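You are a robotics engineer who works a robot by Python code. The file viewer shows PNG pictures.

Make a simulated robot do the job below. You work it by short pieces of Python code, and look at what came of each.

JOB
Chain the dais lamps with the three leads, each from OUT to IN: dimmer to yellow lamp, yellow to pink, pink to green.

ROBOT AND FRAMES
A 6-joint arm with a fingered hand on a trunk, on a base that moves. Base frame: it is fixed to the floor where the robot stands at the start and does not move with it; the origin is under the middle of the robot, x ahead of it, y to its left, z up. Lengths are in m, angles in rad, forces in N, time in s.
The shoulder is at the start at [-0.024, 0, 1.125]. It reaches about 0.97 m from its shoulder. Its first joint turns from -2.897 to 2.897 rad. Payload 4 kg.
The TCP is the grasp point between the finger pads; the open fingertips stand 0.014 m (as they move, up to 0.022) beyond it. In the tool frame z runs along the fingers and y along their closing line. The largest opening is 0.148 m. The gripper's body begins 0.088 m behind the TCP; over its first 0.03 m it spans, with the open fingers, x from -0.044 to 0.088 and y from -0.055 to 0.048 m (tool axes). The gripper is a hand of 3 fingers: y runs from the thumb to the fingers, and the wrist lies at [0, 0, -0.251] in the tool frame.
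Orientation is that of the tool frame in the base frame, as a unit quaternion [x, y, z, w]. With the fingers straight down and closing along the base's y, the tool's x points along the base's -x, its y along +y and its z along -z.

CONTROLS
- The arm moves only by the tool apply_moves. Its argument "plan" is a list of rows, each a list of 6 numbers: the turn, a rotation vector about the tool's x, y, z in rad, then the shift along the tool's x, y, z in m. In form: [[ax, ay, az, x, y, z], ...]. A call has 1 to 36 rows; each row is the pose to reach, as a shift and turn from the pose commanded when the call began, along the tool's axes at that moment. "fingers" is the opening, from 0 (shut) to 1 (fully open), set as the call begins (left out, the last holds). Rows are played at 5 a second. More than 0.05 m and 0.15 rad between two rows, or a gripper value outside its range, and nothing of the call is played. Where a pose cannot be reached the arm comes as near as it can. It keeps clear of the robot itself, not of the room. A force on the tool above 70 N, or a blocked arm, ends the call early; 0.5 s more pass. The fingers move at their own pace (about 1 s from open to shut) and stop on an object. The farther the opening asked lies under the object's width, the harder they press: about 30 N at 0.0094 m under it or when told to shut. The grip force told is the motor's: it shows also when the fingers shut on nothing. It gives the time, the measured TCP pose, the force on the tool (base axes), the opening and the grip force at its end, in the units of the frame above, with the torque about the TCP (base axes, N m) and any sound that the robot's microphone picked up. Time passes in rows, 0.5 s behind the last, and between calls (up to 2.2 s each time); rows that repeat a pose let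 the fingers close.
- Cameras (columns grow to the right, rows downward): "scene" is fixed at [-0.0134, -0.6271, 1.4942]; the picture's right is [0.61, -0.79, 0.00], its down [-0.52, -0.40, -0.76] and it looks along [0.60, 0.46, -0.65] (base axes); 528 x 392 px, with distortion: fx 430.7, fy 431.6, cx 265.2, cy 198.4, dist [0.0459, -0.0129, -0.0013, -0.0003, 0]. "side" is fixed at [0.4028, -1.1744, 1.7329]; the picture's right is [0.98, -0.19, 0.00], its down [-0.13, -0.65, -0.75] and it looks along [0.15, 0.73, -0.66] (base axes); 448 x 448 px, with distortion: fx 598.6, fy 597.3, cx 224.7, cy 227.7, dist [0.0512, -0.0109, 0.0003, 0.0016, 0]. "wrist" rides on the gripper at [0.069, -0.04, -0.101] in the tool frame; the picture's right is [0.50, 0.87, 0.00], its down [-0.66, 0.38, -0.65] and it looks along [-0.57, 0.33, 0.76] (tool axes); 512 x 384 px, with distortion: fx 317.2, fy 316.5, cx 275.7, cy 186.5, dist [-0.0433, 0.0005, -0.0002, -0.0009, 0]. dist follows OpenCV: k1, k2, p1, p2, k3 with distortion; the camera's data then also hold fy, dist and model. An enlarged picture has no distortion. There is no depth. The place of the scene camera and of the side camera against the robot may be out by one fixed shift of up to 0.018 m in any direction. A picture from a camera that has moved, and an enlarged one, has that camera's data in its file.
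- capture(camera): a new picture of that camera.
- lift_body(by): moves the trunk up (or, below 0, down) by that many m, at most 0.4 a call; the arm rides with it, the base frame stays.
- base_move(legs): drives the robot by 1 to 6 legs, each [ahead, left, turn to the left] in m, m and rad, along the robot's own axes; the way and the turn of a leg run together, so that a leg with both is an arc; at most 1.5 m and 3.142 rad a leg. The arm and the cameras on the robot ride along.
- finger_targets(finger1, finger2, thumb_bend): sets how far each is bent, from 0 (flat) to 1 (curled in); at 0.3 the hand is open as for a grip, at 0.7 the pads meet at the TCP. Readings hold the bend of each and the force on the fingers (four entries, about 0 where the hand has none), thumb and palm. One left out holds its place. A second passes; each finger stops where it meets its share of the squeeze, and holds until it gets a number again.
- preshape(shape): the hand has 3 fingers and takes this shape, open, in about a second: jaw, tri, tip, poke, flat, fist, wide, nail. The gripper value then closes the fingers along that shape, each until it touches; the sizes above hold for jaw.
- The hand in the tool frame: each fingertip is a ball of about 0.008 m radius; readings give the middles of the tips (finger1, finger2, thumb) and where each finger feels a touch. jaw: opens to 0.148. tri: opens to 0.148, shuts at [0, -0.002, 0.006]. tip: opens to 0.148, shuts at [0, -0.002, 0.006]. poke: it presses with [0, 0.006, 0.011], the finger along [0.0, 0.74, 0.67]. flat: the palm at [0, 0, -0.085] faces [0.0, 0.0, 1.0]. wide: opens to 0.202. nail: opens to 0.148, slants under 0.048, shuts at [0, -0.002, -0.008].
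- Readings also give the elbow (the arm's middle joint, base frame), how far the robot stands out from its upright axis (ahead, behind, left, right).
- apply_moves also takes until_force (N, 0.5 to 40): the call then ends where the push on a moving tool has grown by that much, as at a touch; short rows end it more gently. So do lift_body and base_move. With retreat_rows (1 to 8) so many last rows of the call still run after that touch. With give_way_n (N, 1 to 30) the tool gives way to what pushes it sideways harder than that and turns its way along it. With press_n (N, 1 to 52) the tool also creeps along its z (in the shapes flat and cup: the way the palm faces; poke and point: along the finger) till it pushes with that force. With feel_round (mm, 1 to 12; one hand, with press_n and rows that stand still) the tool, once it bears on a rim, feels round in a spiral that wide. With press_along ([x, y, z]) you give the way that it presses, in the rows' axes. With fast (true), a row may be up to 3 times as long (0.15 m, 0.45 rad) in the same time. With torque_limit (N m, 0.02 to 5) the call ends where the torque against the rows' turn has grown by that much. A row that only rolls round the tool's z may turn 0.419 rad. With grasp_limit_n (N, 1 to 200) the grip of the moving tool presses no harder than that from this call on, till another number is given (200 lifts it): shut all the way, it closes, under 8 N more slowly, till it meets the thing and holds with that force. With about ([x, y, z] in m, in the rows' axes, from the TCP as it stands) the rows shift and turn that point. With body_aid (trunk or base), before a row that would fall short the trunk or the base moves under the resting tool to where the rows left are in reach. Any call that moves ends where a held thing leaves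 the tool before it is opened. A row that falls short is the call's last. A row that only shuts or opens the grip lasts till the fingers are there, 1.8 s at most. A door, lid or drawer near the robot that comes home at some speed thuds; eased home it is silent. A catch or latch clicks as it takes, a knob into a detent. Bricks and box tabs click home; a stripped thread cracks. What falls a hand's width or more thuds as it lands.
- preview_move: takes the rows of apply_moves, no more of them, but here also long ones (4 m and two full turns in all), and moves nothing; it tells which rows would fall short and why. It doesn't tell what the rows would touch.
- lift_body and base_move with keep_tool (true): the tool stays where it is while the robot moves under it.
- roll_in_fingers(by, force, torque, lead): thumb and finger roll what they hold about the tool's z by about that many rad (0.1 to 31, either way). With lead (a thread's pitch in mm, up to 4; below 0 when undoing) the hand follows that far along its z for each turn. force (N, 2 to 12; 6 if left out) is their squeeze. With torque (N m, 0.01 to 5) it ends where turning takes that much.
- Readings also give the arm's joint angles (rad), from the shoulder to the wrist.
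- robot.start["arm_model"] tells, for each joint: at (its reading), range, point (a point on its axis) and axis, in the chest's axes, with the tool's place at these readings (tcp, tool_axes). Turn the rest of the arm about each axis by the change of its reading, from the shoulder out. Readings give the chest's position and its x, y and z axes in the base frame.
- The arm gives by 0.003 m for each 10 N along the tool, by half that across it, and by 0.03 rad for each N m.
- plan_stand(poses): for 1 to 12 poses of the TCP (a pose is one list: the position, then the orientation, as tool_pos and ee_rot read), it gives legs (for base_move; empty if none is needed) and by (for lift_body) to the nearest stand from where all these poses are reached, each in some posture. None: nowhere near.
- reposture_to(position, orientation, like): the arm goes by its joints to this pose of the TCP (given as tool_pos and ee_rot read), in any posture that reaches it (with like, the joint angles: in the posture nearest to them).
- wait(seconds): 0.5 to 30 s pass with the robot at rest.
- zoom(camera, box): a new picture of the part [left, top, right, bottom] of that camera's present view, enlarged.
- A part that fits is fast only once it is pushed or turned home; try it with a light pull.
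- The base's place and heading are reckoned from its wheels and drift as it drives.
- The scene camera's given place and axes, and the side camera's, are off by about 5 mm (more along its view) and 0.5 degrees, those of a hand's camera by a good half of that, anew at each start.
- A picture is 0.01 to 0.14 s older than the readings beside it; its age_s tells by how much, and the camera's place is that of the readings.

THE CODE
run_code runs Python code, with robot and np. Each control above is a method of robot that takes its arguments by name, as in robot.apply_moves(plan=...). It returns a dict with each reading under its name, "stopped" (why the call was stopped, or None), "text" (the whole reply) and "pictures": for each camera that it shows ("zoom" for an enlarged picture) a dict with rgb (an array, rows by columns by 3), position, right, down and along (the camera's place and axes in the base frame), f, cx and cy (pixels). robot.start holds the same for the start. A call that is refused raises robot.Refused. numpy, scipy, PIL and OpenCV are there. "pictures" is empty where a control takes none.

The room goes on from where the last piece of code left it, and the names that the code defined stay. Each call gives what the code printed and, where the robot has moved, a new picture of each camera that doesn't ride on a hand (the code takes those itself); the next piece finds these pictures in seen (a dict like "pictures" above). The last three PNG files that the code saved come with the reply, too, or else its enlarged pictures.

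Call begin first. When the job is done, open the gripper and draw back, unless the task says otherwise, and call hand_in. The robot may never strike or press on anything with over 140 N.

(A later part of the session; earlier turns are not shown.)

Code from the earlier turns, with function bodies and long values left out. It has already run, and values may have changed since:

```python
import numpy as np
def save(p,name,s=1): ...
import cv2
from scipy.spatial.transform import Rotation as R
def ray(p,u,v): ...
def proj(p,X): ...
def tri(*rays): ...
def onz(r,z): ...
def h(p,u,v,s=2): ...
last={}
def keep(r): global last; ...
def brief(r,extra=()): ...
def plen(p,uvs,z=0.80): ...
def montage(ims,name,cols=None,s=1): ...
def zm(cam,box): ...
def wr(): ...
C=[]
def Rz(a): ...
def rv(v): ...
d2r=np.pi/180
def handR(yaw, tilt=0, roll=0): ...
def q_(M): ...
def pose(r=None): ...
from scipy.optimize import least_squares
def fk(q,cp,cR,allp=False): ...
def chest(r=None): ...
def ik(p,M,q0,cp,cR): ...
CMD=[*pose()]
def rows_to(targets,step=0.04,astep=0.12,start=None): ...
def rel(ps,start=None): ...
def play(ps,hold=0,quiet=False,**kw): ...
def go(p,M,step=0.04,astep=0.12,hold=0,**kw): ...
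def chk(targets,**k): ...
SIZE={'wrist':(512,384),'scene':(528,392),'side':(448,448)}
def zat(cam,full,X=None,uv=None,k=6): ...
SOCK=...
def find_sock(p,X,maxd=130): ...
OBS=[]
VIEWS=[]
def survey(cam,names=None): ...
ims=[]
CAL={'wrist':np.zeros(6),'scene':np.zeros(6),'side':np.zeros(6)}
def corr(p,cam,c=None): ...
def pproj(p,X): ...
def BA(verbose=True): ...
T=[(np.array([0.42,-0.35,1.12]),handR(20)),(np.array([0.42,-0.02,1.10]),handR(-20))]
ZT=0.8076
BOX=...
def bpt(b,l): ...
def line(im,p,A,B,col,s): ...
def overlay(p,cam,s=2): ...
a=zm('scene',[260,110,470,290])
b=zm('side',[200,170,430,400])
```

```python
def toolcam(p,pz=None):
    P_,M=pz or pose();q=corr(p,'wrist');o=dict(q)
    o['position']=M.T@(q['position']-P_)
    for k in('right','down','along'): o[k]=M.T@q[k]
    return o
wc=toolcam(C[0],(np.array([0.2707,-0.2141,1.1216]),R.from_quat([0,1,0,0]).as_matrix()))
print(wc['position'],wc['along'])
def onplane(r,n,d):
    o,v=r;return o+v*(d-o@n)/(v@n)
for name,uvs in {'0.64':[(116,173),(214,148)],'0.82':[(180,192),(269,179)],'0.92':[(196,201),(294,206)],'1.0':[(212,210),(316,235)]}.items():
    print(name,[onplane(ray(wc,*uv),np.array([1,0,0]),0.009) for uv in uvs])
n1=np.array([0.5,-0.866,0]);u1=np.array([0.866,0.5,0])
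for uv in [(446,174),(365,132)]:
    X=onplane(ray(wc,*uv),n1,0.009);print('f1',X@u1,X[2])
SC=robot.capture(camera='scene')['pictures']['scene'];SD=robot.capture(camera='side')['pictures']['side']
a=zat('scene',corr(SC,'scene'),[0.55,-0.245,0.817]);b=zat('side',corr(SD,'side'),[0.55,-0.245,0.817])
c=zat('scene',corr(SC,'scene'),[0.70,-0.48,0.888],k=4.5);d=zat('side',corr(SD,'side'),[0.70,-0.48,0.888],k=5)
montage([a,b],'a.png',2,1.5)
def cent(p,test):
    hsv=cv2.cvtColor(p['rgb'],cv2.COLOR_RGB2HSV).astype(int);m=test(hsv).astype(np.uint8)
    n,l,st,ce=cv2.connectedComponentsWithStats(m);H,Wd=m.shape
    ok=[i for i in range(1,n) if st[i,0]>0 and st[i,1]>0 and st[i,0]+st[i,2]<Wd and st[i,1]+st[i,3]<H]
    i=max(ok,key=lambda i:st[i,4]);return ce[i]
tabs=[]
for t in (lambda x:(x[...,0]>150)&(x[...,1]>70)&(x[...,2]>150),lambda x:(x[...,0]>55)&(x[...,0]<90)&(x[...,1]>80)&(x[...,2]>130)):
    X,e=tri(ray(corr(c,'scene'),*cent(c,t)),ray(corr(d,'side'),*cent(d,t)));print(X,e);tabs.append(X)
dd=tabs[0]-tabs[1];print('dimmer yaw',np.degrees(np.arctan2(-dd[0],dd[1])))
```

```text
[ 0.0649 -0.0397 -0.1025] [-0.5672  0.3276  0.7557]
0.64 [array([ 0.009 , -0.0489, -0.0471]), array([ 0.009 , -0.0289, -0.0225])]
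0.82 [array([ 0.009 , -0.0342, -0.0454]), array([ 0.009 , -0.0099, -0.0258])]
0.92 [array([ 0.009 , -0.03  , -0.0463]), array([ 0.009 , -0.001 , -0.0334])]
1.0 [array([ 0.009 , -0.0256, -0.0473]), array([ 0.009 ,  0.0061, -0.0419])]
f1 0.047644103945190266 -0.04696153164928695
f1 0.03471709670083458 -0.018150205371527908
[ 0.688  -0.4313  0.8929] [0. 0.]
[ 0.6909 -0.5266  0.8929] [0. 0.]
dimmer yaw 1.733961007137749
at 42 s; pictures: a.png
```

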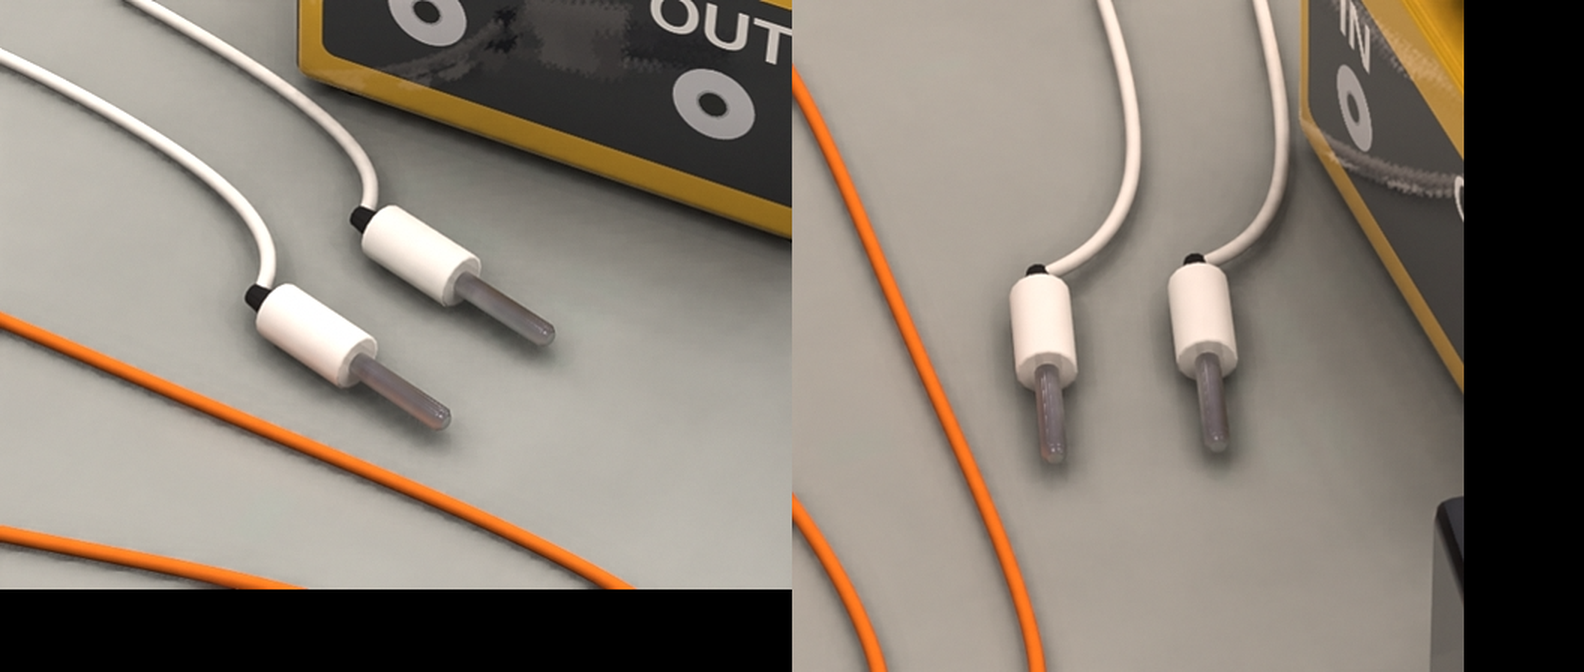

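```python
BOX['d'].update(yaw=1.73,f=SOCK['dOUT']+Rz(1.73*d2r)@[0,0.04,0])
from scipy.ndimage import map_coordinates
a_=corr(a,'scene');b_=corr(b,'side')
for n,(u,v) in {'tip':((443,417),(262,452)),'front':((360,361),(254,372)),'end':((252,295),(244,268)),'tip2':((547,333),(424,441)),'front2':((465,280),(416,359))}.items():
    print(n,*tri(h(a_,*u,1.5),h(b_,*v,1.5)))
PL=dict(rb=0.009,Lb=0.03,rp=0.0032,Lp=0.03)
def adir(yaw,pitch): return np.array([np.cos(yaw*d2r)*np.cos(pitch*d2r),np.sin(yaw*d2r)*np.cos(pitch*d2r),np.sin(pitch*d2r)])
def sil(cam,c,a,dims=None,part=('body','pin','tip','rear')):
    # c: body centre. returns 3D silhouette points and outward directions
    m=dims or PL;v=c-cam['position'];v=v/np.linalg.norm(v);n=np.cross(a,v);n/=np.linalg.norm(n);w_=np.cross(a,n)
    X=[];N=[]
    for sg in(1,-1):
        if 'body' in part:
            for t in np.linspace(-m['Lb']/2+.003,m['Lb']/2-.003,12): X.append(c+a*t+sg*n*m['rb']);N.append(sg*n)
        if 'pin' in part:
            t0=m['Lb']/2+0.003+m['rb']*min(abs(v@a)/np.sqrt(1-(v@a)**2),1.8)
            for t in np.linspace(t0,m['Lb']/2+m['Lp']-.004,10): X.append(c+a*t+sg*n*m['rp']);N.append(sg*n)
    sw=np.sign(w_@v)*np.sign(a@v)   # w side that projects rearward
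    e=a-v*(a@v);e/=np.linalg.norm(e)
    if 'rear' in part:
        for th in np.r_[np.linspace(-1.2,-.55,4),np.linspace(.55,1.2,4)]:
            wr_=w_*(-np.sign(w_@e));d=np.cos(th)*wr_+np.sin(th)*n
            X.append(c-a*(m['Lb']/2-0.0003)+d*(m['rb']-0.0003));N.append(-e*np.cos(th)+n*np.sin(th)*abs(a@v))
    if 'tip' in part:
        for th in np.linspace(-.7,.7,6):
            d=np.cos(th)*e+np.sin(th)*n;X.append(c+a*(m['Lb']/2+m['Lp']-m['rp'])+d*m['rp']);N.append(d)
    return np.array(X),np.array(N)
def edges(cam,X,N,rad):
    if 'lab' not in cam: cam['lab']=cv2.GaussianBlur(cv2.cvtColor(cam['rgb'],cv2.COLOR_RGB2LAB).astype(np.float32),(0,0),1.0)
    uv=proj(cam,X);nn=proj(cam,X+N*1e-3)-uv;nn/=np.linalg.norm(nn,axis=1)[:,None]
    sc=cam['f']/np.linalg.norm(X[0]-cam['position']);ts=np.arange(-rad*sc,rad*sc+.01,0.25)
    Pp=uv[:,None]+nn[:,None]*ts[None,:,None]
    V=np.stack([map_coordinates(cam['lab'][...,k],[Pp[...,1],Pp[...,0]],order=1,mode='nearest') for k in range(3)],-1)
    G=np.linalg.norm(np.gradient(V,axis=1)*[1,1.5,1.5],axis=2)*4
    j=(G*np.exp(-0.5*(ts/(rad*sc))**2)).argmax(1);g=G[np.arange(len(j)),j]
    return uv+nn*ts[j][:,None],nn,(g>2.0)&(j>0)&(j<len(ts)-1),sc
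def fitplug(cams,c,yaw,pitch,rads=(0.003,0.002,0.001,0.0008),dims=False,parts=None,prior=None):
    x=np.r_[c,yaw,pitch];keys=list(PL)
    if dims: x=np.r_[x,[PL[k] for k in keys]]
    x00=x.copy();parts=parts or [('body','pin','tip','rear')]*len(cams)
    for rad in rads:
        dm=lambda x:dict(zip(keys,x[5:])) if dims else None
        E=[edges(cm,*sil(cm,x[:3],adir(*x[3:5]),dm(x),pa),rad) for cm,pa in zip(cams,parts)]
        def f(x):
            out=[]
            for cm,pa,(t,nn,ok,sc) in zip(cams,parts,E):
                uv=proj(cm,sil(cm,x[:3],adir(*x[3:5]),dm(x),pa)[0]);out.append((((uv-t)*nn).sum(1)/sc*1000)[ok])
            out.append((x[:5]-x00[:5])/np.array(prior if prior is not None else [.03,.03,.03,60,60]))
            return np.concatenate(out)
        s=least_squares(f,x,loss='cauchy',f_scale=max(0.15,rad*150),x_scale=np.r_[[1e-3]*3,1,1,[1e-3]*(len(x)-5)]);x=s.x
    print('plug c',x[:3],'yaw %.1f pitch %.1f'%tuple(x[3:5]),'inl %d/%d'%((np.abs(s.fun)<.3).sum()-5,len(s.fun)-5),x[5:])
    return x
def drawplug(cam,x,s=2,extra=()):
    im=cv2.resize(cam['rgb'],None,fx=s,fy=s,interpolation=cv2.INTER_CUBIC)
    for col,X in [((255,0,0),sil(cam,x[:3],adir(*x[3:5]))[0])]+[((0,255,0),e) for e in extra]:
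        for u,v in (proj(cam,X)+.5)*s-.5: cv2.circle(im,(int(u*16),int(v*16)),24,col,-1,cv2.LINE_AA,4)
    return im
f1=tri(h(a_,360,361,1.5),h(b_,254,372,1.5))[0];t1=tri(h(a_,443,417,1.5),h(b_,262,452,1.5))[0]
u=(t1-f1)/np.linalg.norm(t1-f1);xw1=fitplug([a_,b_],f1-u*0.015,np.degrees(np.arctan2(u[1],u[0])),0,dims=True)
f1=tri(h(a_,465,280,1.5),h(b_,416,359,1.5))[0]
xw2=fitplug([a_,b_],f1-u*0.015,np.degrees(np.arctan2(u[1],u[0])),0,dims=True)
montage([drawplug(a_,xw1),drawplug(b_,xw1)],'a.png',2)
```

```text
tip [ 0.5262 -0.277   0.8132] [0. 0.]
front [ 0.5287 -0.2498  0.8135] [0.0001 0.0001]
end [ 0.5318 -0.2131  0.8127] [0.0007 0.0007]
tip2 [ 0.5652 -0.2807  0.8133] [0.0002 0.0002]
front2 [ 0.5682 -0.2533  0.8134] [0.0002 0.0002]
plug c [ 0.53   -0.237   0.8122] yaw -95.4 pitch 0.1 inl 112/115 [0.0074 0.0324 0.0031 0.0255]
plug c [ 0.5694 -0.2395  0.8122] yaw -95.4 pitch 0.1 inl 113/115 [0.0074 0.0305 0.0031 0.0275]
at 42 s; pictures: none, as the robot has not moved
```

```python
PL.update(rb=0.0074,Lb=0.029,rp=0.0031,Lp=0.029)
ZTAB=0.8047
def seg(a,b,r,n=6): return [np.r_[np.array(a)+(np.array(b)-np.array(a))*t,r] for t in np.linspace(0,1,n)]
FING={'pinch':[(0.035,-0.095),(0.049,-0.047),(0.034,-0.019),(0.018,0.006)],
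'open':[(0.035,-0.095),(0.055,-0.049),(0.043,-0.019),(0.029,0.006)],
1.0:[(0.035,-0.095),(0.0256,-0.0473),(-0.006,-0.042),(-0.029,-0.039)],
0.9:[(0.035,-0.095),(0.030,-0.046),(0.001,-0.033),(-0.022,-0.0236)],
0.8:[(0.035,-0.095),(0.034,-0.045),(0.010,-0.026),(-0.013,-0.013)],
'shut':[(0.035,-0.095),(0.042,-0.046),(0.025,-0.018),(0.007,0.006)]}
def hand(f1='pinch',f2='pinch',th=0.9):
    S_=[];nm=[]
    for n,az,k in(('f1',30,f1),('f2',150,f2),('th',-90,th)):
        J=[(r*np.cos(az*d2r),r*np.sin(az*d2r),z) for r,z in FING[k]]
        for i in range(3):
            s=seg(J[i],J[i+1],[0.0105,0.0098,0.009][i]);S_+=s;nm+=[n+'pmd'[i]]*len(s)
    for z in(-0.098,-0.115,-0.13):
        for az in range(0,360,15): S_.append([0.039*np.cos(az*d2r),0.039*np.sin(az*d2r),z,0.011]);nm.append('palm')
    s=seg((0,0,-0.16),(0,0,-0.3),0.05);S_+=s;nm+=['wrist']*len(s)
    S_.append([0.075,-0.044,-0.110,0.023]);nm.append('cam')
    return np.array(S_),nm
def sdf(X):
    out={'table':X[:,2]-ZTAB}
    for n,b in BOX.items():
        l=(X-np.r_[b['f'][:2],ZTAB])@Rz(b['yaw']*d2r);Hh=b['H']+0.005
        q=np.abs(l-[b['L']/2,0,Hh/2])-[b['L']/2,b['W']/2,Hh/2]
        out[n]=np.linalg.norm(np.maximum(q,0),axis=1)+np.minimum(q.max(1),0)
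        if b['head']:
            q=np.stack([np.hypot(l[:,0]-0.065,l[:,1])-0.057,np.abs(l[:,2]-0.128)-0.027],1)
            out[n+'h']=np.linalg.norm(np.maximum(q,0),axis=1)+np.minimum(q.max(1),0)
    return out
def clear(p,M,hm,table=True):
    S_,nm=hm;d=sdf(p+S_[:,:3]@M.T);best=(9,)
    for k,v in d.items():
        if k=='table' and not table: continue
        v=v-S_[:,3];i=v.argmin()
        if v[i]<best[0]: best=(round(v[i],4),nm[i],k)
    return best
PINCH=np.array([0,0.009,0.006])
def syaw(k): return BOX[k[0]]['yaw']
def inspose(k,depth,tilt,roll,back=0.003):
    a=adir(syaw(k),0);M=handR(syaw(k),tilt,roll)
    c=SOCK[k]+a*(depth-PL['Lp']-PL['Lb']/2-back)
    return c-M@PINCH,M
for k,rolls in(('dOUT',(45,55,65,75)),('yIN',(0,)),('yOUT',(0,)),('pIN',(-15,-25,-35)),('pOUT',(-30,0,30)),('gIN',(0,))):
    for roll in rolls:
        for tilt in ((-10,0,10,20) if k=='pOUT' else (15,25)):
            hm=hand(th=1.0 if k=='pOUT' else 0.9)
            print(k,'roll',roll,'tilt',tilt,[clear(*inspose(k,d,tilt,roll),hm) for d in(-0.003,0.015,0.029)])
```

```text
dOUT roll 45 tilt 15 [(np.float64(0.0001), 'f2d', 'g'), (np.float64(0.0077), 'f2d', 'g'), (np.float64(0.0036), 'thd', 'd')]
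dOUT roll 45 tilt 25 [(np.float64(0.0001), 'f2d', 'g'), (np.float64(0.0077), 'f2d', 'g'), (np.float64(0.0085), 'f1d', 'd')]
dOUT roll 55 tilt 15 [(np.float64(0.0022), 'f2d', 'g'), (np.float64(0.0089), 'f2d', 'g'), (np.float64(0.0036), 'thd', 'd')]
dOUT roll 55 tilt 25 [(np.float64(0.0022), 'f2d', 'g'), (np.float64(0.006), 'cam', 'table'), (np.float64(0.006), 'cam', 'table')]
dOUT roll 65 tilt 15 [(np.float64(-0.0065), 'cam', 'table'), (np.float64(-0.0065), 'cam', 'table'), (np.float64(-0.0065), 'cam', 'table')]
dOUT roll 65 tilt 25 [(np.float64(-0.0131), 'cam', 'table'), (np.float64(-0.0131), 'cam', 'table'), (np.float64(-0.0131), 'cam', 'table')]
dOUT roll 75 tilt 15 [(np.float64(-0.0271), 'cam', 'table'), (np.float64(-0.0271), 'cam', 'table'), (np.float64(-0.0271), 'cam', 'table')]
dOUT roll 75 tilt 25 [(np.float64(-0.0311), 'cam', 'table'), (np.float64(-0.0311), 'cam', 'table'), (np.float64(-0.0311), 'cam', 'table')]
yIN roll 0 tilt 15 [(np.float64(0.0339), 'f1d', 'table'), (np.float64(0.0176), 'thd', 'y'), (np.float64(0.0036), 'thd', 'y')]
yIN roll 0 tilt 25 [(np.float64(0.0339), 'f1d', 'table'), (np.float64(0.0225), 'f2d', 'y'), (np.float64(0.0085), 'f2d', 'y')]
yOUT roll 0 tilt 15 [(np.float64(0.034), 'f1d', 'table'), (np.float64(0.0176), 'thd', 'y'), (np.float64(0.0036), 'thd', 'y')]
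yOUT roll 0 tilt 25 [(np.float64(0.034), 'f1d', 'table'), (np.float64(0.0225), 'f2d', 'y'), (np.float64(0.0085), 'f2d', 'y')]
pIN roll -15 tilt 15 [(np.float64(-0.0106), 'cam', 'yh'), (np.float64(-0.0155), 'cam', 'yh'), (np.float64(-0.0161), 'cam', 'yh')]
pIN roll -15 tilt 25 [(np.float64(-0.0064), 'cam', 'yh'), (np.float64(-0.0154), 'cam', 'yh'), (np.float64(-0.0196), 'cam', 'yh')]
pIN roll -25 tilt 15 [(np.float64(0.0041), 'thp', 'd'), (np.float64(0.0054), 'thp', 'd'), (np.float64(0.0036), 'thd', 'p')]
pIN roll -25 tilt 25 [(np.float64(0.0029), 'thp', 'd'), (np.float64(0.0014), 'cam', 'yh'), (np.float64(-0.0018), 'cam', 'yh')]
pIN roll -35 tilt 15 [(np.float64(-0.0044), 'thp', 'd'), (np.float64(-0.004), 'thp', 'd'), (np.float64(-0.0025), 'thp', 'd')]
pIN roll -35 tilt 25 [(np.float64(-0.0063), 'thp', 'd'), (np.float64(-0.0056), 'thp', 'd'), (np.float64(-0.0051), 'palm', 'd')]
pOUT roll -30 tilt -10 [(np.float64(0.0033), 'thp', 'd'), (np.float64(-0.005), 'thd', 'p'), (np.float64(-0.019), 'thd', 'p')]
pOUT roll -30 tilt 0 [(np.float64(-0.0063), 'thp', 'd'), (np.float64(0.0025), 'thd', 'p'), (np.float64(-0.0115), 'thd', 'p')]
pOUT roll -30 tilt 10 [(np.float64(-0.0123), 'thp', 'd'), (np.float64(-0.0015), 'thp', 'd'), (np.float64(-0.0034), 'thd', 'p')]
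pOUT roll -30 tilt 20 [(np.float64(-0.0194), 'thp', 'd'), (np.float64(-0.0122), 'thp', 'd'), (np.float64(-0.0018), 'thp', 'd')]
pOUT roll 0 tilt -10 [(np.float64(0.0039), 'palm', 'ph'), (np.float64(-0.0102), 'palm', 'ph'), (np.float64(-0.023), 'palm', 'ph')]
pOUT roll 0 tilt 0 [(np.float64(0.0008), 'thp', 'd'), (np.float64(0.0025), 'thd', 'p'), (np.float64(-0.0115), 'thd', 'p')]
pOUT roll 0 tilt 10 [(np.float64(-0.0061), 'thp', 'd'), (np.float64(-0.0012), 'thp', 'd'), (np.float64(-0.0034), 'thd', 'p')]
pOUT roll 0 tilt 20 [(np.float64(-0.0143), 'thp', 'd'), (np.float64(-0.0098), 'thp', 'd'), (np.float64(0.0002), 'thp', 'd')]
pOUT roll 30 tilt -10 [(np.float64(-0.0156), 'cam', 'y'), (np.float64(-0.0191), 'palm', 'ph'), (np.float64(-0.0321), 'palm', 'ph')]
pOUT roll 30 tilt 0 [(np.float64(-0.0221), 'cam', 'y'), (np.float64(-0.0221), 'cam', 'y'), (np.float64(-0.0221), 'cam', 'y')]
pOUT roll 30 tilt 10 [(np.float64(-0.0316), 'cam', 'y'), (np.float64(-0.0305), 'cam', 'y'), (np.float64(-0.0293), 'cam', 'y')]
pOUT roll 30 tilt 20 [(np.float64(-0.0266), 'cam', 'y'), (np.float64(-0.025), 'cam', 'y'), (np.float64(-0.0238), 'cam', 'y')]
gIN roll 0 tilt 15 [(np.float64(0.0339), 'f1d', 'table'), (np.float64(0.0176), 'thd', 'g'), (np.float64(0.0036), 'thd', 'g')]
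gIN roll 0 tilt 25 [(np.float64(0.0339), 'f1d', 'table'), (np.float64(0.0225), 'f1d', 'g'), (np.float64(0.0085), 'f1d', 'g')]
at 42 s; pictures: none, as the robot has not moved
```

```python
def GR(pair,yaw,tilt=0,roll=0): return handR(yaw,tilt,roll)@Rz(-(pair-90)*d2r)
def PIN(pair,r=0.018): return Rz((pair-90)*d2r)@np.array([0,r/2,0.006])
def HM(pair,st='pinch',third=0.9): return hand(st,st,third) if pair==90 else hand(third,st,st)
def fing(pair,b,third=0.9,**k):
    if pair==90: return keep(robot.finger_targets(finger1=b,finger2=b,**({} if third is None else dict(thumb_bend=third))))
    return keep(robot.finger_targets(finger2=b,thumb_bend=b,**({} if third is None else dict(finger1=third))))
def pickpose(pair,x,tilt,back=0.002,dz=0.001):
    M=GR(pair,x[3],tilt);c=x[:3]-adir(x[3],0)*back+[0,0,dz];return c-M@PIN(pair),M
def inspose2(pair,k,depth,tilt,roll,back=0.002):
    a=adir(syaw(k),0);M=GR(pair,syaw(k),tilt,roll)
    c=SOCK[k]+a*(depth-PL['Lp']-PL['Lb']/2-back)
    return c-M@PIN(pair),M
xw1=fitplug([a_,b_],xw1[:3],*xw1[3:5]);xw2=fitplug([a_,b_],xw2[:3],*xw2[3:5])
for pair in(90,210):
    print(pair,[clear(*pickpose(pair,x,20),HM(pair,'open'),False) for x in(xw1,xw2)])
for roll in(55,60,65,70):
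    print(roll,[clear(*inspose2(210,'dOUT',d,20,roll),HM(210)) for d in(-0.02,-0.003,0.015,0.029)])
pp,Mp=pickpose(210,xw1,20)
pi,Mi=inspose2(210,'dOUT',-0.003,20,60)
T=[(pp+[0,0,0.15],Mp),(pp,Mp)];chk(T)
T+=[(pp+[0,0,0.1],Mp),(np.array([0.5,-0.42,0.93]),GR(210,2,20,30)),(pi+[0,0.03,0],Mi),(pi,Mi)];chk(T)
print(robot.preview_move(plan=rel(T))['text'])
```

```text
plug c [ 0.5302 -0.2352  0.8122] yaw -95.4 pitch 0.1 inl 113/116 []
plug c [ 0.5694 -0.2388  0.8122] yaw -95.4 pitch 0.1 inl 113/115 []
90 [(np.float64(-0.0086), 'cam', 'y'), (np.float64(-0.0195), 'cam', 'y')]
210 [(np.float64(0.0245), 'palm', 'y'), (np.float64(-0.0133), 'palm', 'y')]
55 [(np.float64(0.004), 'thd', 'g'), (np.float64(0.0021), 'thd', 'g'), (np.float64(0.0097), 'thd', 'g'), (np.float64(0.0054), 'f1d', 'd')]
60 [(np.float64(0.0051), 'thd', 'g'), (np.float64(0.0032), 'thd', 'g'), (np.float64(0.0104), 'thd', 'g'), (np.float64(0.0054), 'f1d', 'd')]
65 [(np.float64(0.0063), 'thd', 'g'), (np.float64(0.0044), 'thd', 'g'), (np.float64(0.0111), 'thd', 'g'), (np.float64(0.0054), 'f1d', 'd')]
70 [(np.float64(0.0076), 'thd', 'g'), (np.float64(0.0057), 'thd', 'g'), (np.float64(0.0114), 'f2p', 'table'), (np.float64(0.0054), 'f1d', 'd')]
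chk err 0.0000 jump 0.15 min|j6| 0.68 [-0.22  0.73  0.    1.81 -0.6   0.68  0.3 ]
chk err 0.0000 jump 0.15 min|j6| 0.40 [ 0.17  0.83  0.    2.08 -2.13  1.01 -0.4 ]
every row is in reach
fingertips at the last pose, as now bent (base frame): [[0.432, -0.547, 0.837], [0.584, -0.446, 0.783], [0.585, -0.54, 0.948]]
at 42 s; pictures: scene, side
```

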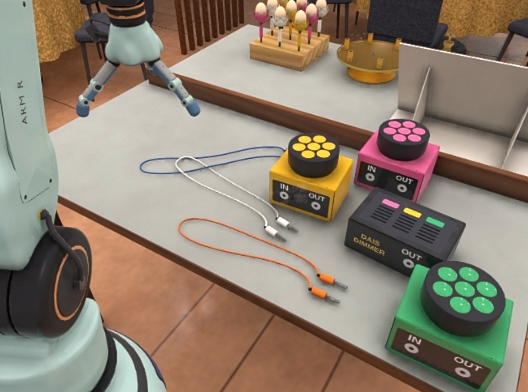

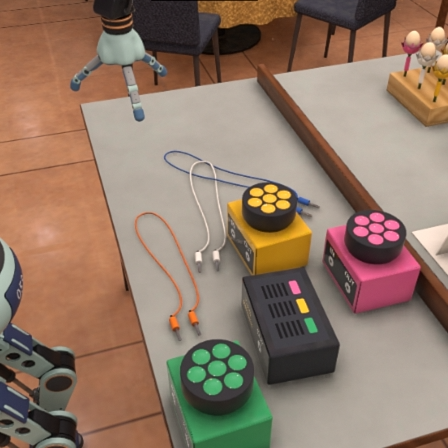

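```python
keep(robot.preshape(shape='jaw'))
r=fing(210,0.61,0.9);r=keep(robot.wait(seconds=1));print(r['bend'],r['fingertips'])
play(rows_to([(pp+[0,0,0.15],Mp),(pp+[0,0,0.03],Mp)]),hold=3)
def tipsW(r=None):
    r=r or last;p,M=pose(r);return p+np.array(r['fingertips'])@M.T
def look(X,k=6,cams=('scene','side')):
    out=[]
    for cam in cams:
        full={'scene':SC,'side':SD}.get(cam) or wr()
        out.append(corr(zat(cam,corr(full,cam),np.array(X),k=k),cam))
    return out
def circ(im,cam,X,rad,s,col=(0,255,0)):
    for x in np.atleast_2d(X):
        u,v=(proj(cam,x)[0]+.5)*s-.5;rr=rad*cam['f']/((x-cam['position'])@cam['along'])*s
        cv2.circle(im,(int(u*16),int(v*16)),int(rr*16),col,1,cv2.LINE_AA,4)
    return im
def show(cams,x=None,name='a.png',s=1.5,tips=True,extra=()):
    ims=[]
    for cm in cams:
        im=drawplug(cm,x,s,extra) if x is not None else cv2.resize(cm['rgb'],None,fx=s,fy=s,interpolation=cv2.INTER_CUBIC)
        if tips: circ(im,cm,tipsW(),0.008,s)
        ims.append(im)
    montage(ims,name,2)
cs=look(xw1[:3]+[0,0,0.02],5)+[corr(wr(),'wrist')]
show(cs,xw1);print(tipsW())
```

```text
[0.89, 0.61, 0.61] [[-0.0149, -0.0097, -0.0249], [-0.0205, 0.0115, 0.0058], [-0.0004, -0.0241, 0.0062]]
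t 48.5 pos [0.5336, -0.2205, 0.8466] q [0.532, 0.829, -0.155, 0.08] F [-0.2, 0.2, 1.0] T [0.01, -0.02, -0.01] w 0.0166 ff 0.0 stop None
   joint angles [-0.229, 0.661, 0.0, 1.82, -0.564, 0.726, 0.264]
[[ 0.5329 -0.2288  0.8778]
 [ 0.5525 -0.2356  0.8453]
 [ 0.5178 -0.2271  0.8502]]
at 49 s; pictures: scene, side, a.png
```

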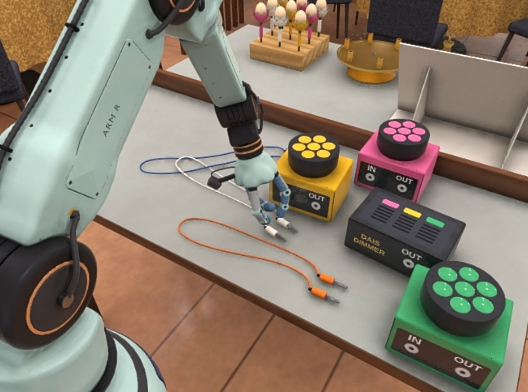

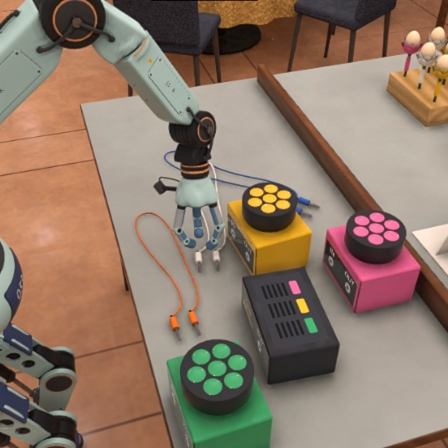

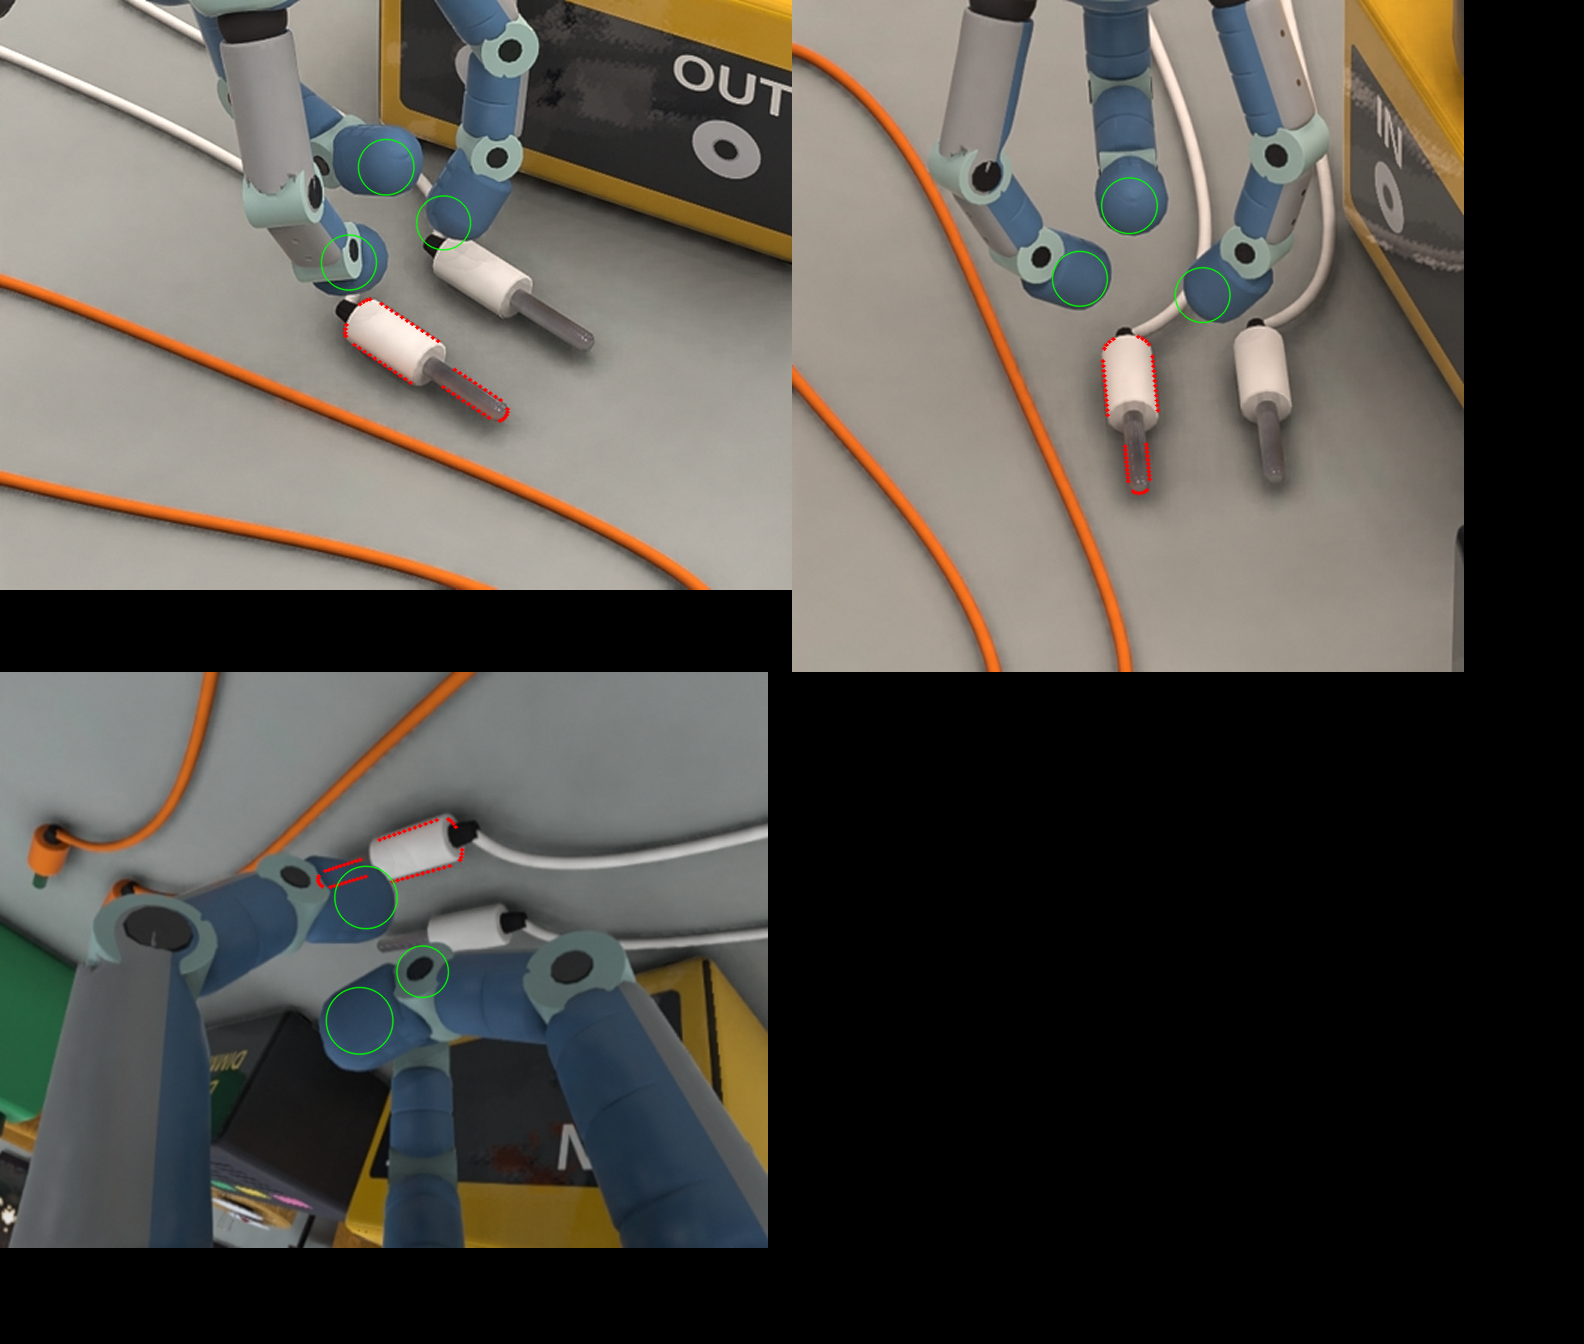

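```python
print(last['text']);r=keep(robot.wait(seconds=1));print(r['text']);print(pp+[0,0,0.03],q_(Mp))
```

```text
time: 48.5
tool_pos: [0.5336, -0.2205, 0.8466]
ee_rot: [0.532, 0.829, -0.155, 0.08]
force: [-0.2, 0.2, 1.0]
mean force: [0.6, -0.05, -0.54]
ft_torque: [0.01, -0.02, -0.01]
width: 0.0166
finger_force: 0.0
shape: fingers
bend: [0.9, 0.61, 0.63]
finger forces: [0.1, 0.1, 0.0, 0.1, 0.0, 0.0]
fingertips: [[-0.0161, -0.0092, -0.0264], [-0.0205, 0.0115, 0.0058], [0.0, -0.0175, -0.0006]]
joint angles: [-0.229, 0.661, 0.0, 1.82, -0.564, 0.726, 0.264]
elbow: [0.3413, -0.1891, 1.3604]
joints allow a turn about the tool's z of: [2.618, -3.142]
trunk travel left (down, up): [-0.275, 0.042]
robot x, y, heading: [0.0788, -0.249, 0.006]
stands out: [0.524, 0.278, 0.354, 0.26]
chest position: [0.0243, -0.2498, 1.1292]
chest axes: [[0.9912, 0.0029, -0.1324], [-0.0029, 1.0, 0.0], [0.1324, 0.0004, 0.9912]]
time: 49.5
tool_pos: [0.5334, -0.2205, 0.8469]
ee_rot: [0.531, 0.829, -0.154, 0.081]
force: [0.3, -0.6, -0.5]
mean force: [0.14, 0.01, -0.11]
ft_torque: [0.02, 0.01, 0.01]
width: 0.0166
finger_force: 0.0
shape: fingers
bend: [0.9, 0.61, 0.63]
finger forces: [0.0, 0.0, 0.0, 0.0, 0.1, 0.1]
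fingertips: [[-0.0161, -0.0092, -0.0264], [-0.0205, 0.0115, 0.0058], [0.0, -0.0175, -0.0006]]
joint angles: [-0.229, 0.661, 0.0, 1.82, -0.564, 0.726, 0.262]
elbow: [0.3412, -0.1926, 1.3632]
trunk travel left (down, up): [-0.275, 0.042]
robot x, y, heading: [0.0788, -0.2489, 0.006]
stands out: [0.524, 0.278, 0.354, 0.26]
chest position: [0.0241, -0.2498, 1.1292]
chest axes: [[0.9912, 0.0029, -0.1322], [-0.0029, 1.0, 0.0], [0.1322, 0.0004, 0.9912]]
[ 0.5314 -0.2228  0.8458] [ 0.5324  0.8285 -0.1543  0.0796]
at 50 s; pictures: scene, side
```

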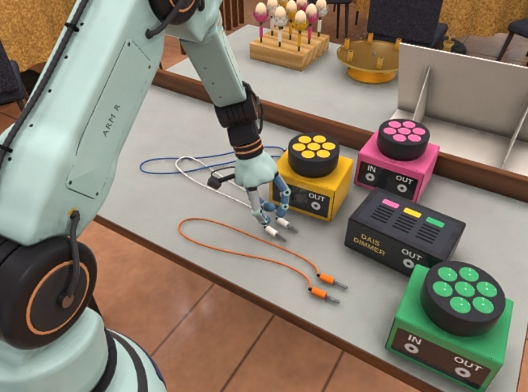

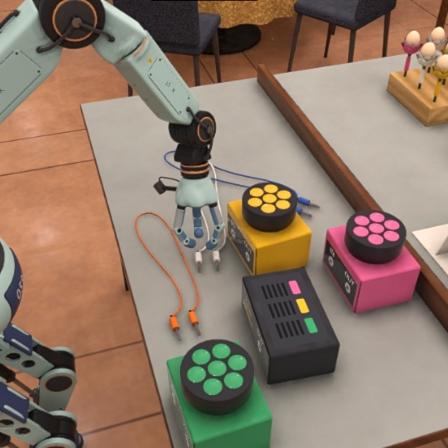

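```python
def fs(tag=''): print(tag,last['time'],last['bend'],last['fingertips'],last['finger forces'],last['width'],last['finger_force'],last['stopped'])
fing(210,0.61,0.9);fs('set')
keep(robot.wait(seconds=1));fs('wait')
keep(robot.wait(seconds=3));fs('wait')
CMD[:]=pose();go(CMD[0]+[0,0,0.02],CMD[1],quiet=True);fs('moved')
fing(210,0.55,None);fs('0.55')
fing(210,0.61,None);fs('0.61')
keep(robot.wait(seconds=3));fs('wait')
go(CMD[0]+[0,0,0.02],CMD[1],quiet=True);fs('moved')
go(CMD[0]-[0,0,0.04],CMD[1],quiet=True);fs('moved')
```

```text
set 50.4 [0.9, 0.61, 0.63] [[-0.0161, -0.0092, -0.0264], [-0.0205, 0.0115, 0.0058], [0.0, -0.0175, -0.0006]] [0.1, 0.1, 0.0, 0.0, 0.0, 0.1] 0.0166 0.0 None
wait 51.4 [0.9, 0.61, 0.63] [[-0.0161, -0.0092, -0.0264], [-0.0205, 0.0115, 0.0058], [0.0, -0.0175, -0.0006]] [0.1, 0.0, 0.0, 0.0, 0.0, 0.1] 0.0166 0.1 None
wait 54.4 [0.9, 0.61, 0.63] [[-0.0161, -0.0092, -0.0264], [-0.0205, 0.0115, 0.0058], [0.0, -0.0175, -0.0006]] [0.0, 0.2, 0.0, 0.0, 0.0, 0.0] 0.0166 0.1 None
moved 55.1 [0.9, 0.61, 0.63] [[-0.0161, -0.0092, -0.0264], [-0.0205, 0.0115, 0.0058], [0.0, -0.0175, -0.0006]] [0.1, 0.0, 0.0, 0.0, 0.0, 0.1] 0.0166 0.1 None
0.55 56.1 [0.9, 0.55, 0.57] [[-0.0161, -0.0092, -0.0264], [-0.0303, 0.0169, 0.0061], [-0.0001, -0.0267, -0.0001]] [0.0, 0.1, 0.1, 0.0, 0.0, 0.0] 0.0207 0.1 None
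0.61 57.0 [0.9, 0.61, 0.62] [[-0.0161, -0.0092, -0.0264], [-0.0212, 0.012, 0.006], [-0.0004, -0.017, -0.0008]] [0.0, 0.0, 0.1, 0.0, 0.0, 0.0] 0.0155 0.1 None
wait 60.0 [0.9, 0.61, 0.62] [[-0.0161, -0.0092, -0.0264], [-0.0212, 0.012, 0.006], [-0.0003, -0.0183, -0.0004]] [0.1, 0.1, 0.0, 0.1, 0.0, 0.0] 0.0164 0.1 None
moved 60.7 [0.9, 0.61, 0.62] [[-0.0161, -0.0092, -0.0264], [-0.0212, 0.012, 0.006], [-0.0003, -0.0183, -0.0004]] [0.0, 0.0, 0.0, 0.0, 0.1, 0.0] 0.0164 0.0 None
moved 61.3 [0.9, 0.61, 0.62] [[-0.0161, -0.0092, -0.0264], [-0.0212, 0.012, 0.006], [-0.0003, -0.0183, -0.0004]] [0.1, 0.1, 0.1, 0.0, 0.0, 0.1] 0.0164 0.1 None
at 61 s; pictures: scene, side
```

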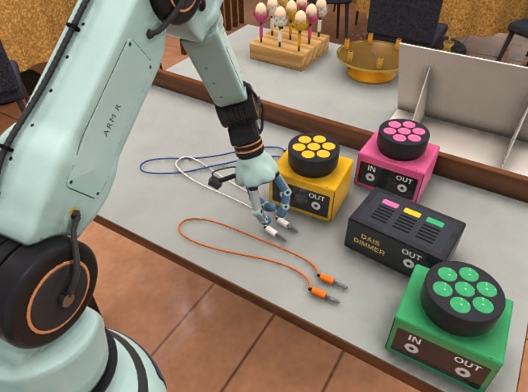

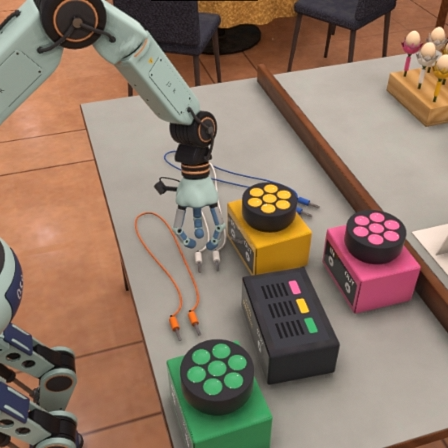

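```python
go(CMD[0]+[-0.06,0,0.14],CMD[1],quiet=True);fs('up')
keep(robot.preshape(shape='jaw'));fs('jaw')
keep(robot.apply_moves(plan=[[0]*6]*3,fingers=0.23));fs('0.23')
keep(robot.finger_targets(finger1=0.9));fs('f1 .9')
for i in range(3): keep(robot.wait(seconds=1));fs('wait')
go(CMD[0]+[0,0,0.02],CMD[1],quiet=True);fs('moved')
fing(210,0.63,None);fs('0.63')
keep(robot.wait(seconds=2));fs('wait')
go(CMD[0]-[0,0,0.02],CMD[1],quiet=True,hold=3);fs('moved')
fing(210,0.61,None);fs('0.61')
keep(robot.wait(seconds=2));fs('wait')
go(CMD[0]+[0,0,0.02],CMD[1],quiet=True,hold=3);fs('moved')
```

```text
up 62.6 [0.9, 0.61, 0.62] [[-0.0161, -0.0092, -0.0264], [-0.0212, 0.012, 0.006], [-0.0003, -0.0183, -0.0004]] [0.1, 0.0, 0.0, 0.0, 0.0, 0.1] 0.0164 0.1 None
jaw 63.5 [0.31, 0.3, 0.32] [[0.07, 0.0399, 0.0079], [-0.0692, 0.0414, 0.0061], [0.0001, -0.0802, 0.007]] [0.0, 0.1, 0.0, 0.0, 0.0, 0.0] 0.1413 0.1 None
0.23 66.5 [0.61, 0.61, 0.61] [[0.0213, 0.012, 0.0057], [-0.0209, 0.0126, 0.006], [0.0007, -0.0251, 0.0058]] [0.1, 0.0, 0.0, 0.0, 0.0, 0.0] 0.0332 0.1 None
f1 .9 67.7 [0.88, 0.61, 0.61] [[-0.0148, -0.0092, -0.0231], [-0.0209, 0.0126, 0.006], [0.0007, -0.0251, 0.0058]] [0.0, 0.1, 0.0, 0.0, 0.0, 0.0] 0.0219 0.0 None
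wait 68.7 [0.9, 0.61, 0.36] [[-0.0166, -0.0097, -0.0271], [-0.0209, 0.0126, 0.006], [0.0007, -0.0251, 0.0058]] [0.0, 0.1, 0.1, 0.0, 0.0, 0.0] 0.0249 0.1 None
wait 69.7 [0.9, 0.61, 0.36] [[-0.0166, -0.0097, -0.0271], [-0.0209, 0.0126, 0.006], [0.0007, -0.0251, 0.0058]] [0.0, 0.1, 0.0, 0.0, 0.0, 0.0] 0.0249 0.0 None
wait 70.7 [0.9, 0.61, 0.36] [[-0.0166, -0.0097, -0.0271], [-0.0209, 0.0126, 0.006], [0.0007, -0.0251, 0.0058]] [0.0, 0.0, 0.0, 0.1, 0.1, 0.0] 0.0249 0.1 None
moved 71.3 [0.9, 0.61, 0.36] [[-0.0166, -0.0097, -0.0271], [-0.0209, 0.0126, 0.006], [0.0007, -0.0251, 0.0058]] [0.0, 0.0, 0.1, 0.0, 0.1, 0.0] 0.0249 0.1 None
0.63 72.2 [0.9, 0.63, 0.65] [[-0.0166, -0.0097, -0.0271], [-0.0182, 0.0103, 0.006], [0.0, -0.0128, 0.0001]] [0.0, 0.0, 0.0, 0.0, 0.0, 0.0] 0.0156 0.1 None
wait 74.2 [0.9, 0.63, 0.64] [[-0.0166, -0.0097, -0.0271], [-0.0182, 0.0103, 0.006], [-0.0003, -0.0139, -0.0003]] [0.1, 0.0, 0.0, 0.0, 0.0, 0.1] 0.0163 0.2 None
moved 75.2 [0.9, 0.63, 0.64] [[-0.0166, -0.0097, -0.0271], [-0.0182, 0.0103, 0.006], [-0.0003, -0.0139, -0.0003]] [0.1, 0.0, 0.0, 0.0, 0.0, 0.0] 0.0163 0.0 None
0.61 76.1 [0.9, 0.61, 0.63] [[-0.0166, -0.0097, -0.0271], [-0.0208, 0.0121, 0.006], [0.0006, -0.0172, -0.0003]] [0.0, 0.0, 0.1, 0.0, 0.0, 0.0] 0.0171 0.0 None
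wait 78.1 [0.9, 0.61, 0.63] [[-0.0166, -0.0097, -0.0271], [-0.0208, 0.0121, 0.006], [0.0006, -0.0172, -0.0003]] [0.0, 0.1, 0.1, 0.1, 0.0, 0.0] 0.0171 0.1 None
moved 79.0 [0.9, 0.61, 0.62] [[-0.0166, -0.0097, -0.0271], [-0.0208, 0.0121, 0.006], [0.0006, -0.0172, -0.0003]] [0.0, 0.0, 0.0, 0.0, 0.1, 0.0] 0.0171 0.2 None
at 79 s; pictures: scene, side
```

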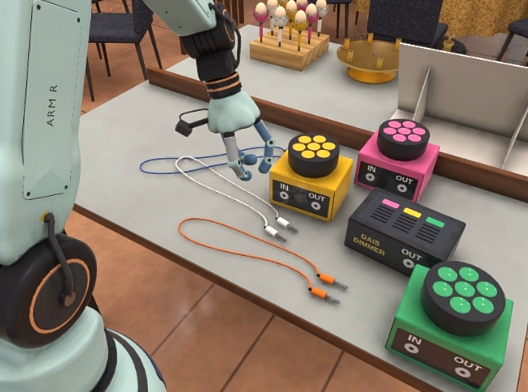

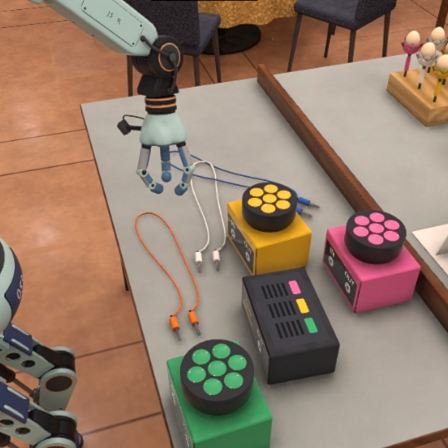

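```python
for third in (0.86,0.82):
    keep(robot.preshape(shape='jaw'))
    fing(210,0.61,third);keep(robot.wait(seconds=2));fs(f'{third} .61')
    for b in(0.65,0.70,0.61):
        fing(210,b,None);keep(robot.wait(seconds=1.5));fs(f'{third} {b}')
```

```text
0.86 .61 83.2 [0.86, 0.61, 0.63] [[-0.0125, -0.007, -0.0195], [-0.021, 0.0121, 0.006], [0.0002, -0.018, -0.0002]] [0.0, 0.1, 0.0, 0.0, 0.1, 0.0] 0.0103 0.0 None
0.86 0.65 85.5 [0.86, 0.65, 0.66] [[-0.0125, -0.007, -0.0195], [-0.0152, 0.0091, 0.0057], [0.0008, -0.011, 0.0006]] [0.1, 0.0, 0.0, 0.0, 0.0, 0.0] 0.008 0.0 None
0.86 0.7 88.1 [0.86, 0.68, 0.72] [[-0.0125, -0.007, -0.0195], [-0.0092, 0.0065, 0.0077], [-0.0003, -0.0036, 0.0007]] [0.0, 0.0, 0.1, 0.0, 0.0, 0.0] 0.0089 0.1 None
0.86 0.61 90.5 [0.86, 0.61, 0.63] [[-0.0125, -0.007, -0.0195], [-0.0203, 0.0116, 0.0062], [-0.0005, -0.0164, -0.0006]] [0.1, 0.1, 0.1, 0.1, 0.0, 0.0] 0.01 0.1 None
0.82 .61 94.8 [0.82, 0.61, 0.61] [[-0.009, -0.0049, -0.0113], [-0.0218, 0.0112, 0.0058], [-0.0005, -0.0246, 0.0058]] [0.0, 0.0, 0.0, 0.1, 0.0, 0.0] 0.0131 0.1 None
0.82 0.65 97.1 [0.82, 0.65, 0.65] [[-0.009, -0.0049, -0.0113], [-0.0142, 0.008, 0.0064], [-0.0003, -0.0165, 0.0066]] [0.0, 0.0, 0.0, 0.1, 0.1, 0.0] 0.0081 0.0 None
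0.82 0.7 99.5 [0.82, 0.69, 0.7] [[-0.009, -0.0049, -0.0113], [-0.0071, 0.0039, 0.0057], [0.0001, -0.0086, 0.0056]] [0.0, 0.0, 0.0, 0.1, 0.1, 0.0] 0.0056 0.0 None
0.82 0.61 101.9 [0.82, 0.61, 0.61] [[-0.009, -0.0049, -0.0113], [-0.0212, 0.0116, 0.0059], [0.0007, -0.0243, 0.006]] [0.0, 0.0, 0.0, 0.0, 0.0, 0.0] 0.0133 0.1 None
at 102 s; pictures: scene, side
```

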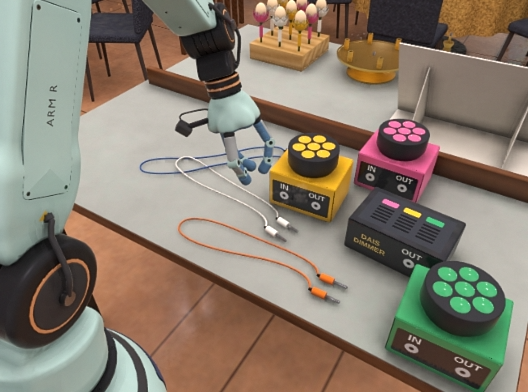

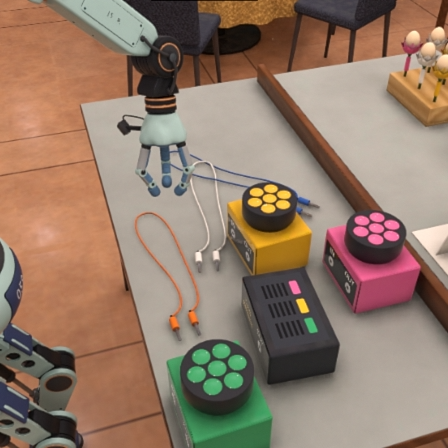

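```python
def settle(p,M,tol=0.0007,n=3):
    for i in range(n):
        CMD[:]=pose()
        if np.linalg.norm(CMD[0]-p)<tol and R.from_matrix(CMD[1].T@M).magnitude()<0.006: break
        go(p,M,hold=2,quiet=True)
    CMD[:]=pose();print('settled',(CMD[0]-p)*1000,R.from_matrix(CMD[1].T@M).magnitude())
fing(210,0.61,0.84);keep(robot.wait(seconds=1.5));fs()
CMD[:]=pose()
play(rows_to([(pp+[0,0,0.1],Mp),(pp+[0,0,0.022],Mp)]),hold=2)
settle(pp+[0,0,0.022],Mp)
print(tipsW())
r=go(pp+[0,0,0.004],Mp,step=0.005,until_force=3,hold=1);fs();print(tipsW())
cs=look(xw1[:3]+[0,0,0.01],6)+[corr(wr(),'wrist')]
show(cs,xw1)
```

```text
104.3 [0.84, 0.61, 0.61] [[-0.0113, -0.0067, -0.0146], [-0.0212, 0.0116, 0.0059], [0.0007, -0.0243, 0.006]] [0.1, 0.0, 0.0, 0.0, 0.1, 0.0] 0.015 0.1 None
t 106.0 pos [0.5318, -0.2249, 0.8397] q [0.533, 0.828, -0.153, 0.079] F [-0.3, 0.6, -0.3] T [0.03, 0.01, 0.0] w 0.015 ff 0.0 stop None
   joint angles [-0.218, 0.675, 0.0, 1.826, -0.572, 0.707, 0.269]
settled [ 1.6417 -0.1111  0.702 ] 0.0021083081867265094
[[ 0.5321 -0.2302  0.8567]
 [ 0.5522 -0.2386  0.8372]
 [ 0.5105 -0.2337  0.8368]]
t 109.4 pos [0.5301, -0.2235, 0.8188] q [0.533, 0.828, -0.154, 0.079] F [0.1, -0.3, 0.1] T [-0.02, -0.01, 0.0] w 0.015 ff 0.0 stop None
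   joint angles [-0.222, 0.721, 0.0, 1.817, -0.595, 0.677, 0.3]
 109.4 [0.84, 0.61, 0.61] [[-0.0113, -0.0067, -0.0146], [-0.0212, 0.0116, 0.0059], [0.0007, -0.0243, 0.006]] [0.0, 0.0, 0.1, 0.0, 0.1, 0.0] 0.015 0.0 None
[[ 0.5292 -0.2308  0.837 ]
 [ 0.5493 -0.2392  0.8175]
 [ 0.5076 -0.2343  0.8171]]
at 109 s; pictures: scene, side, a.png
```

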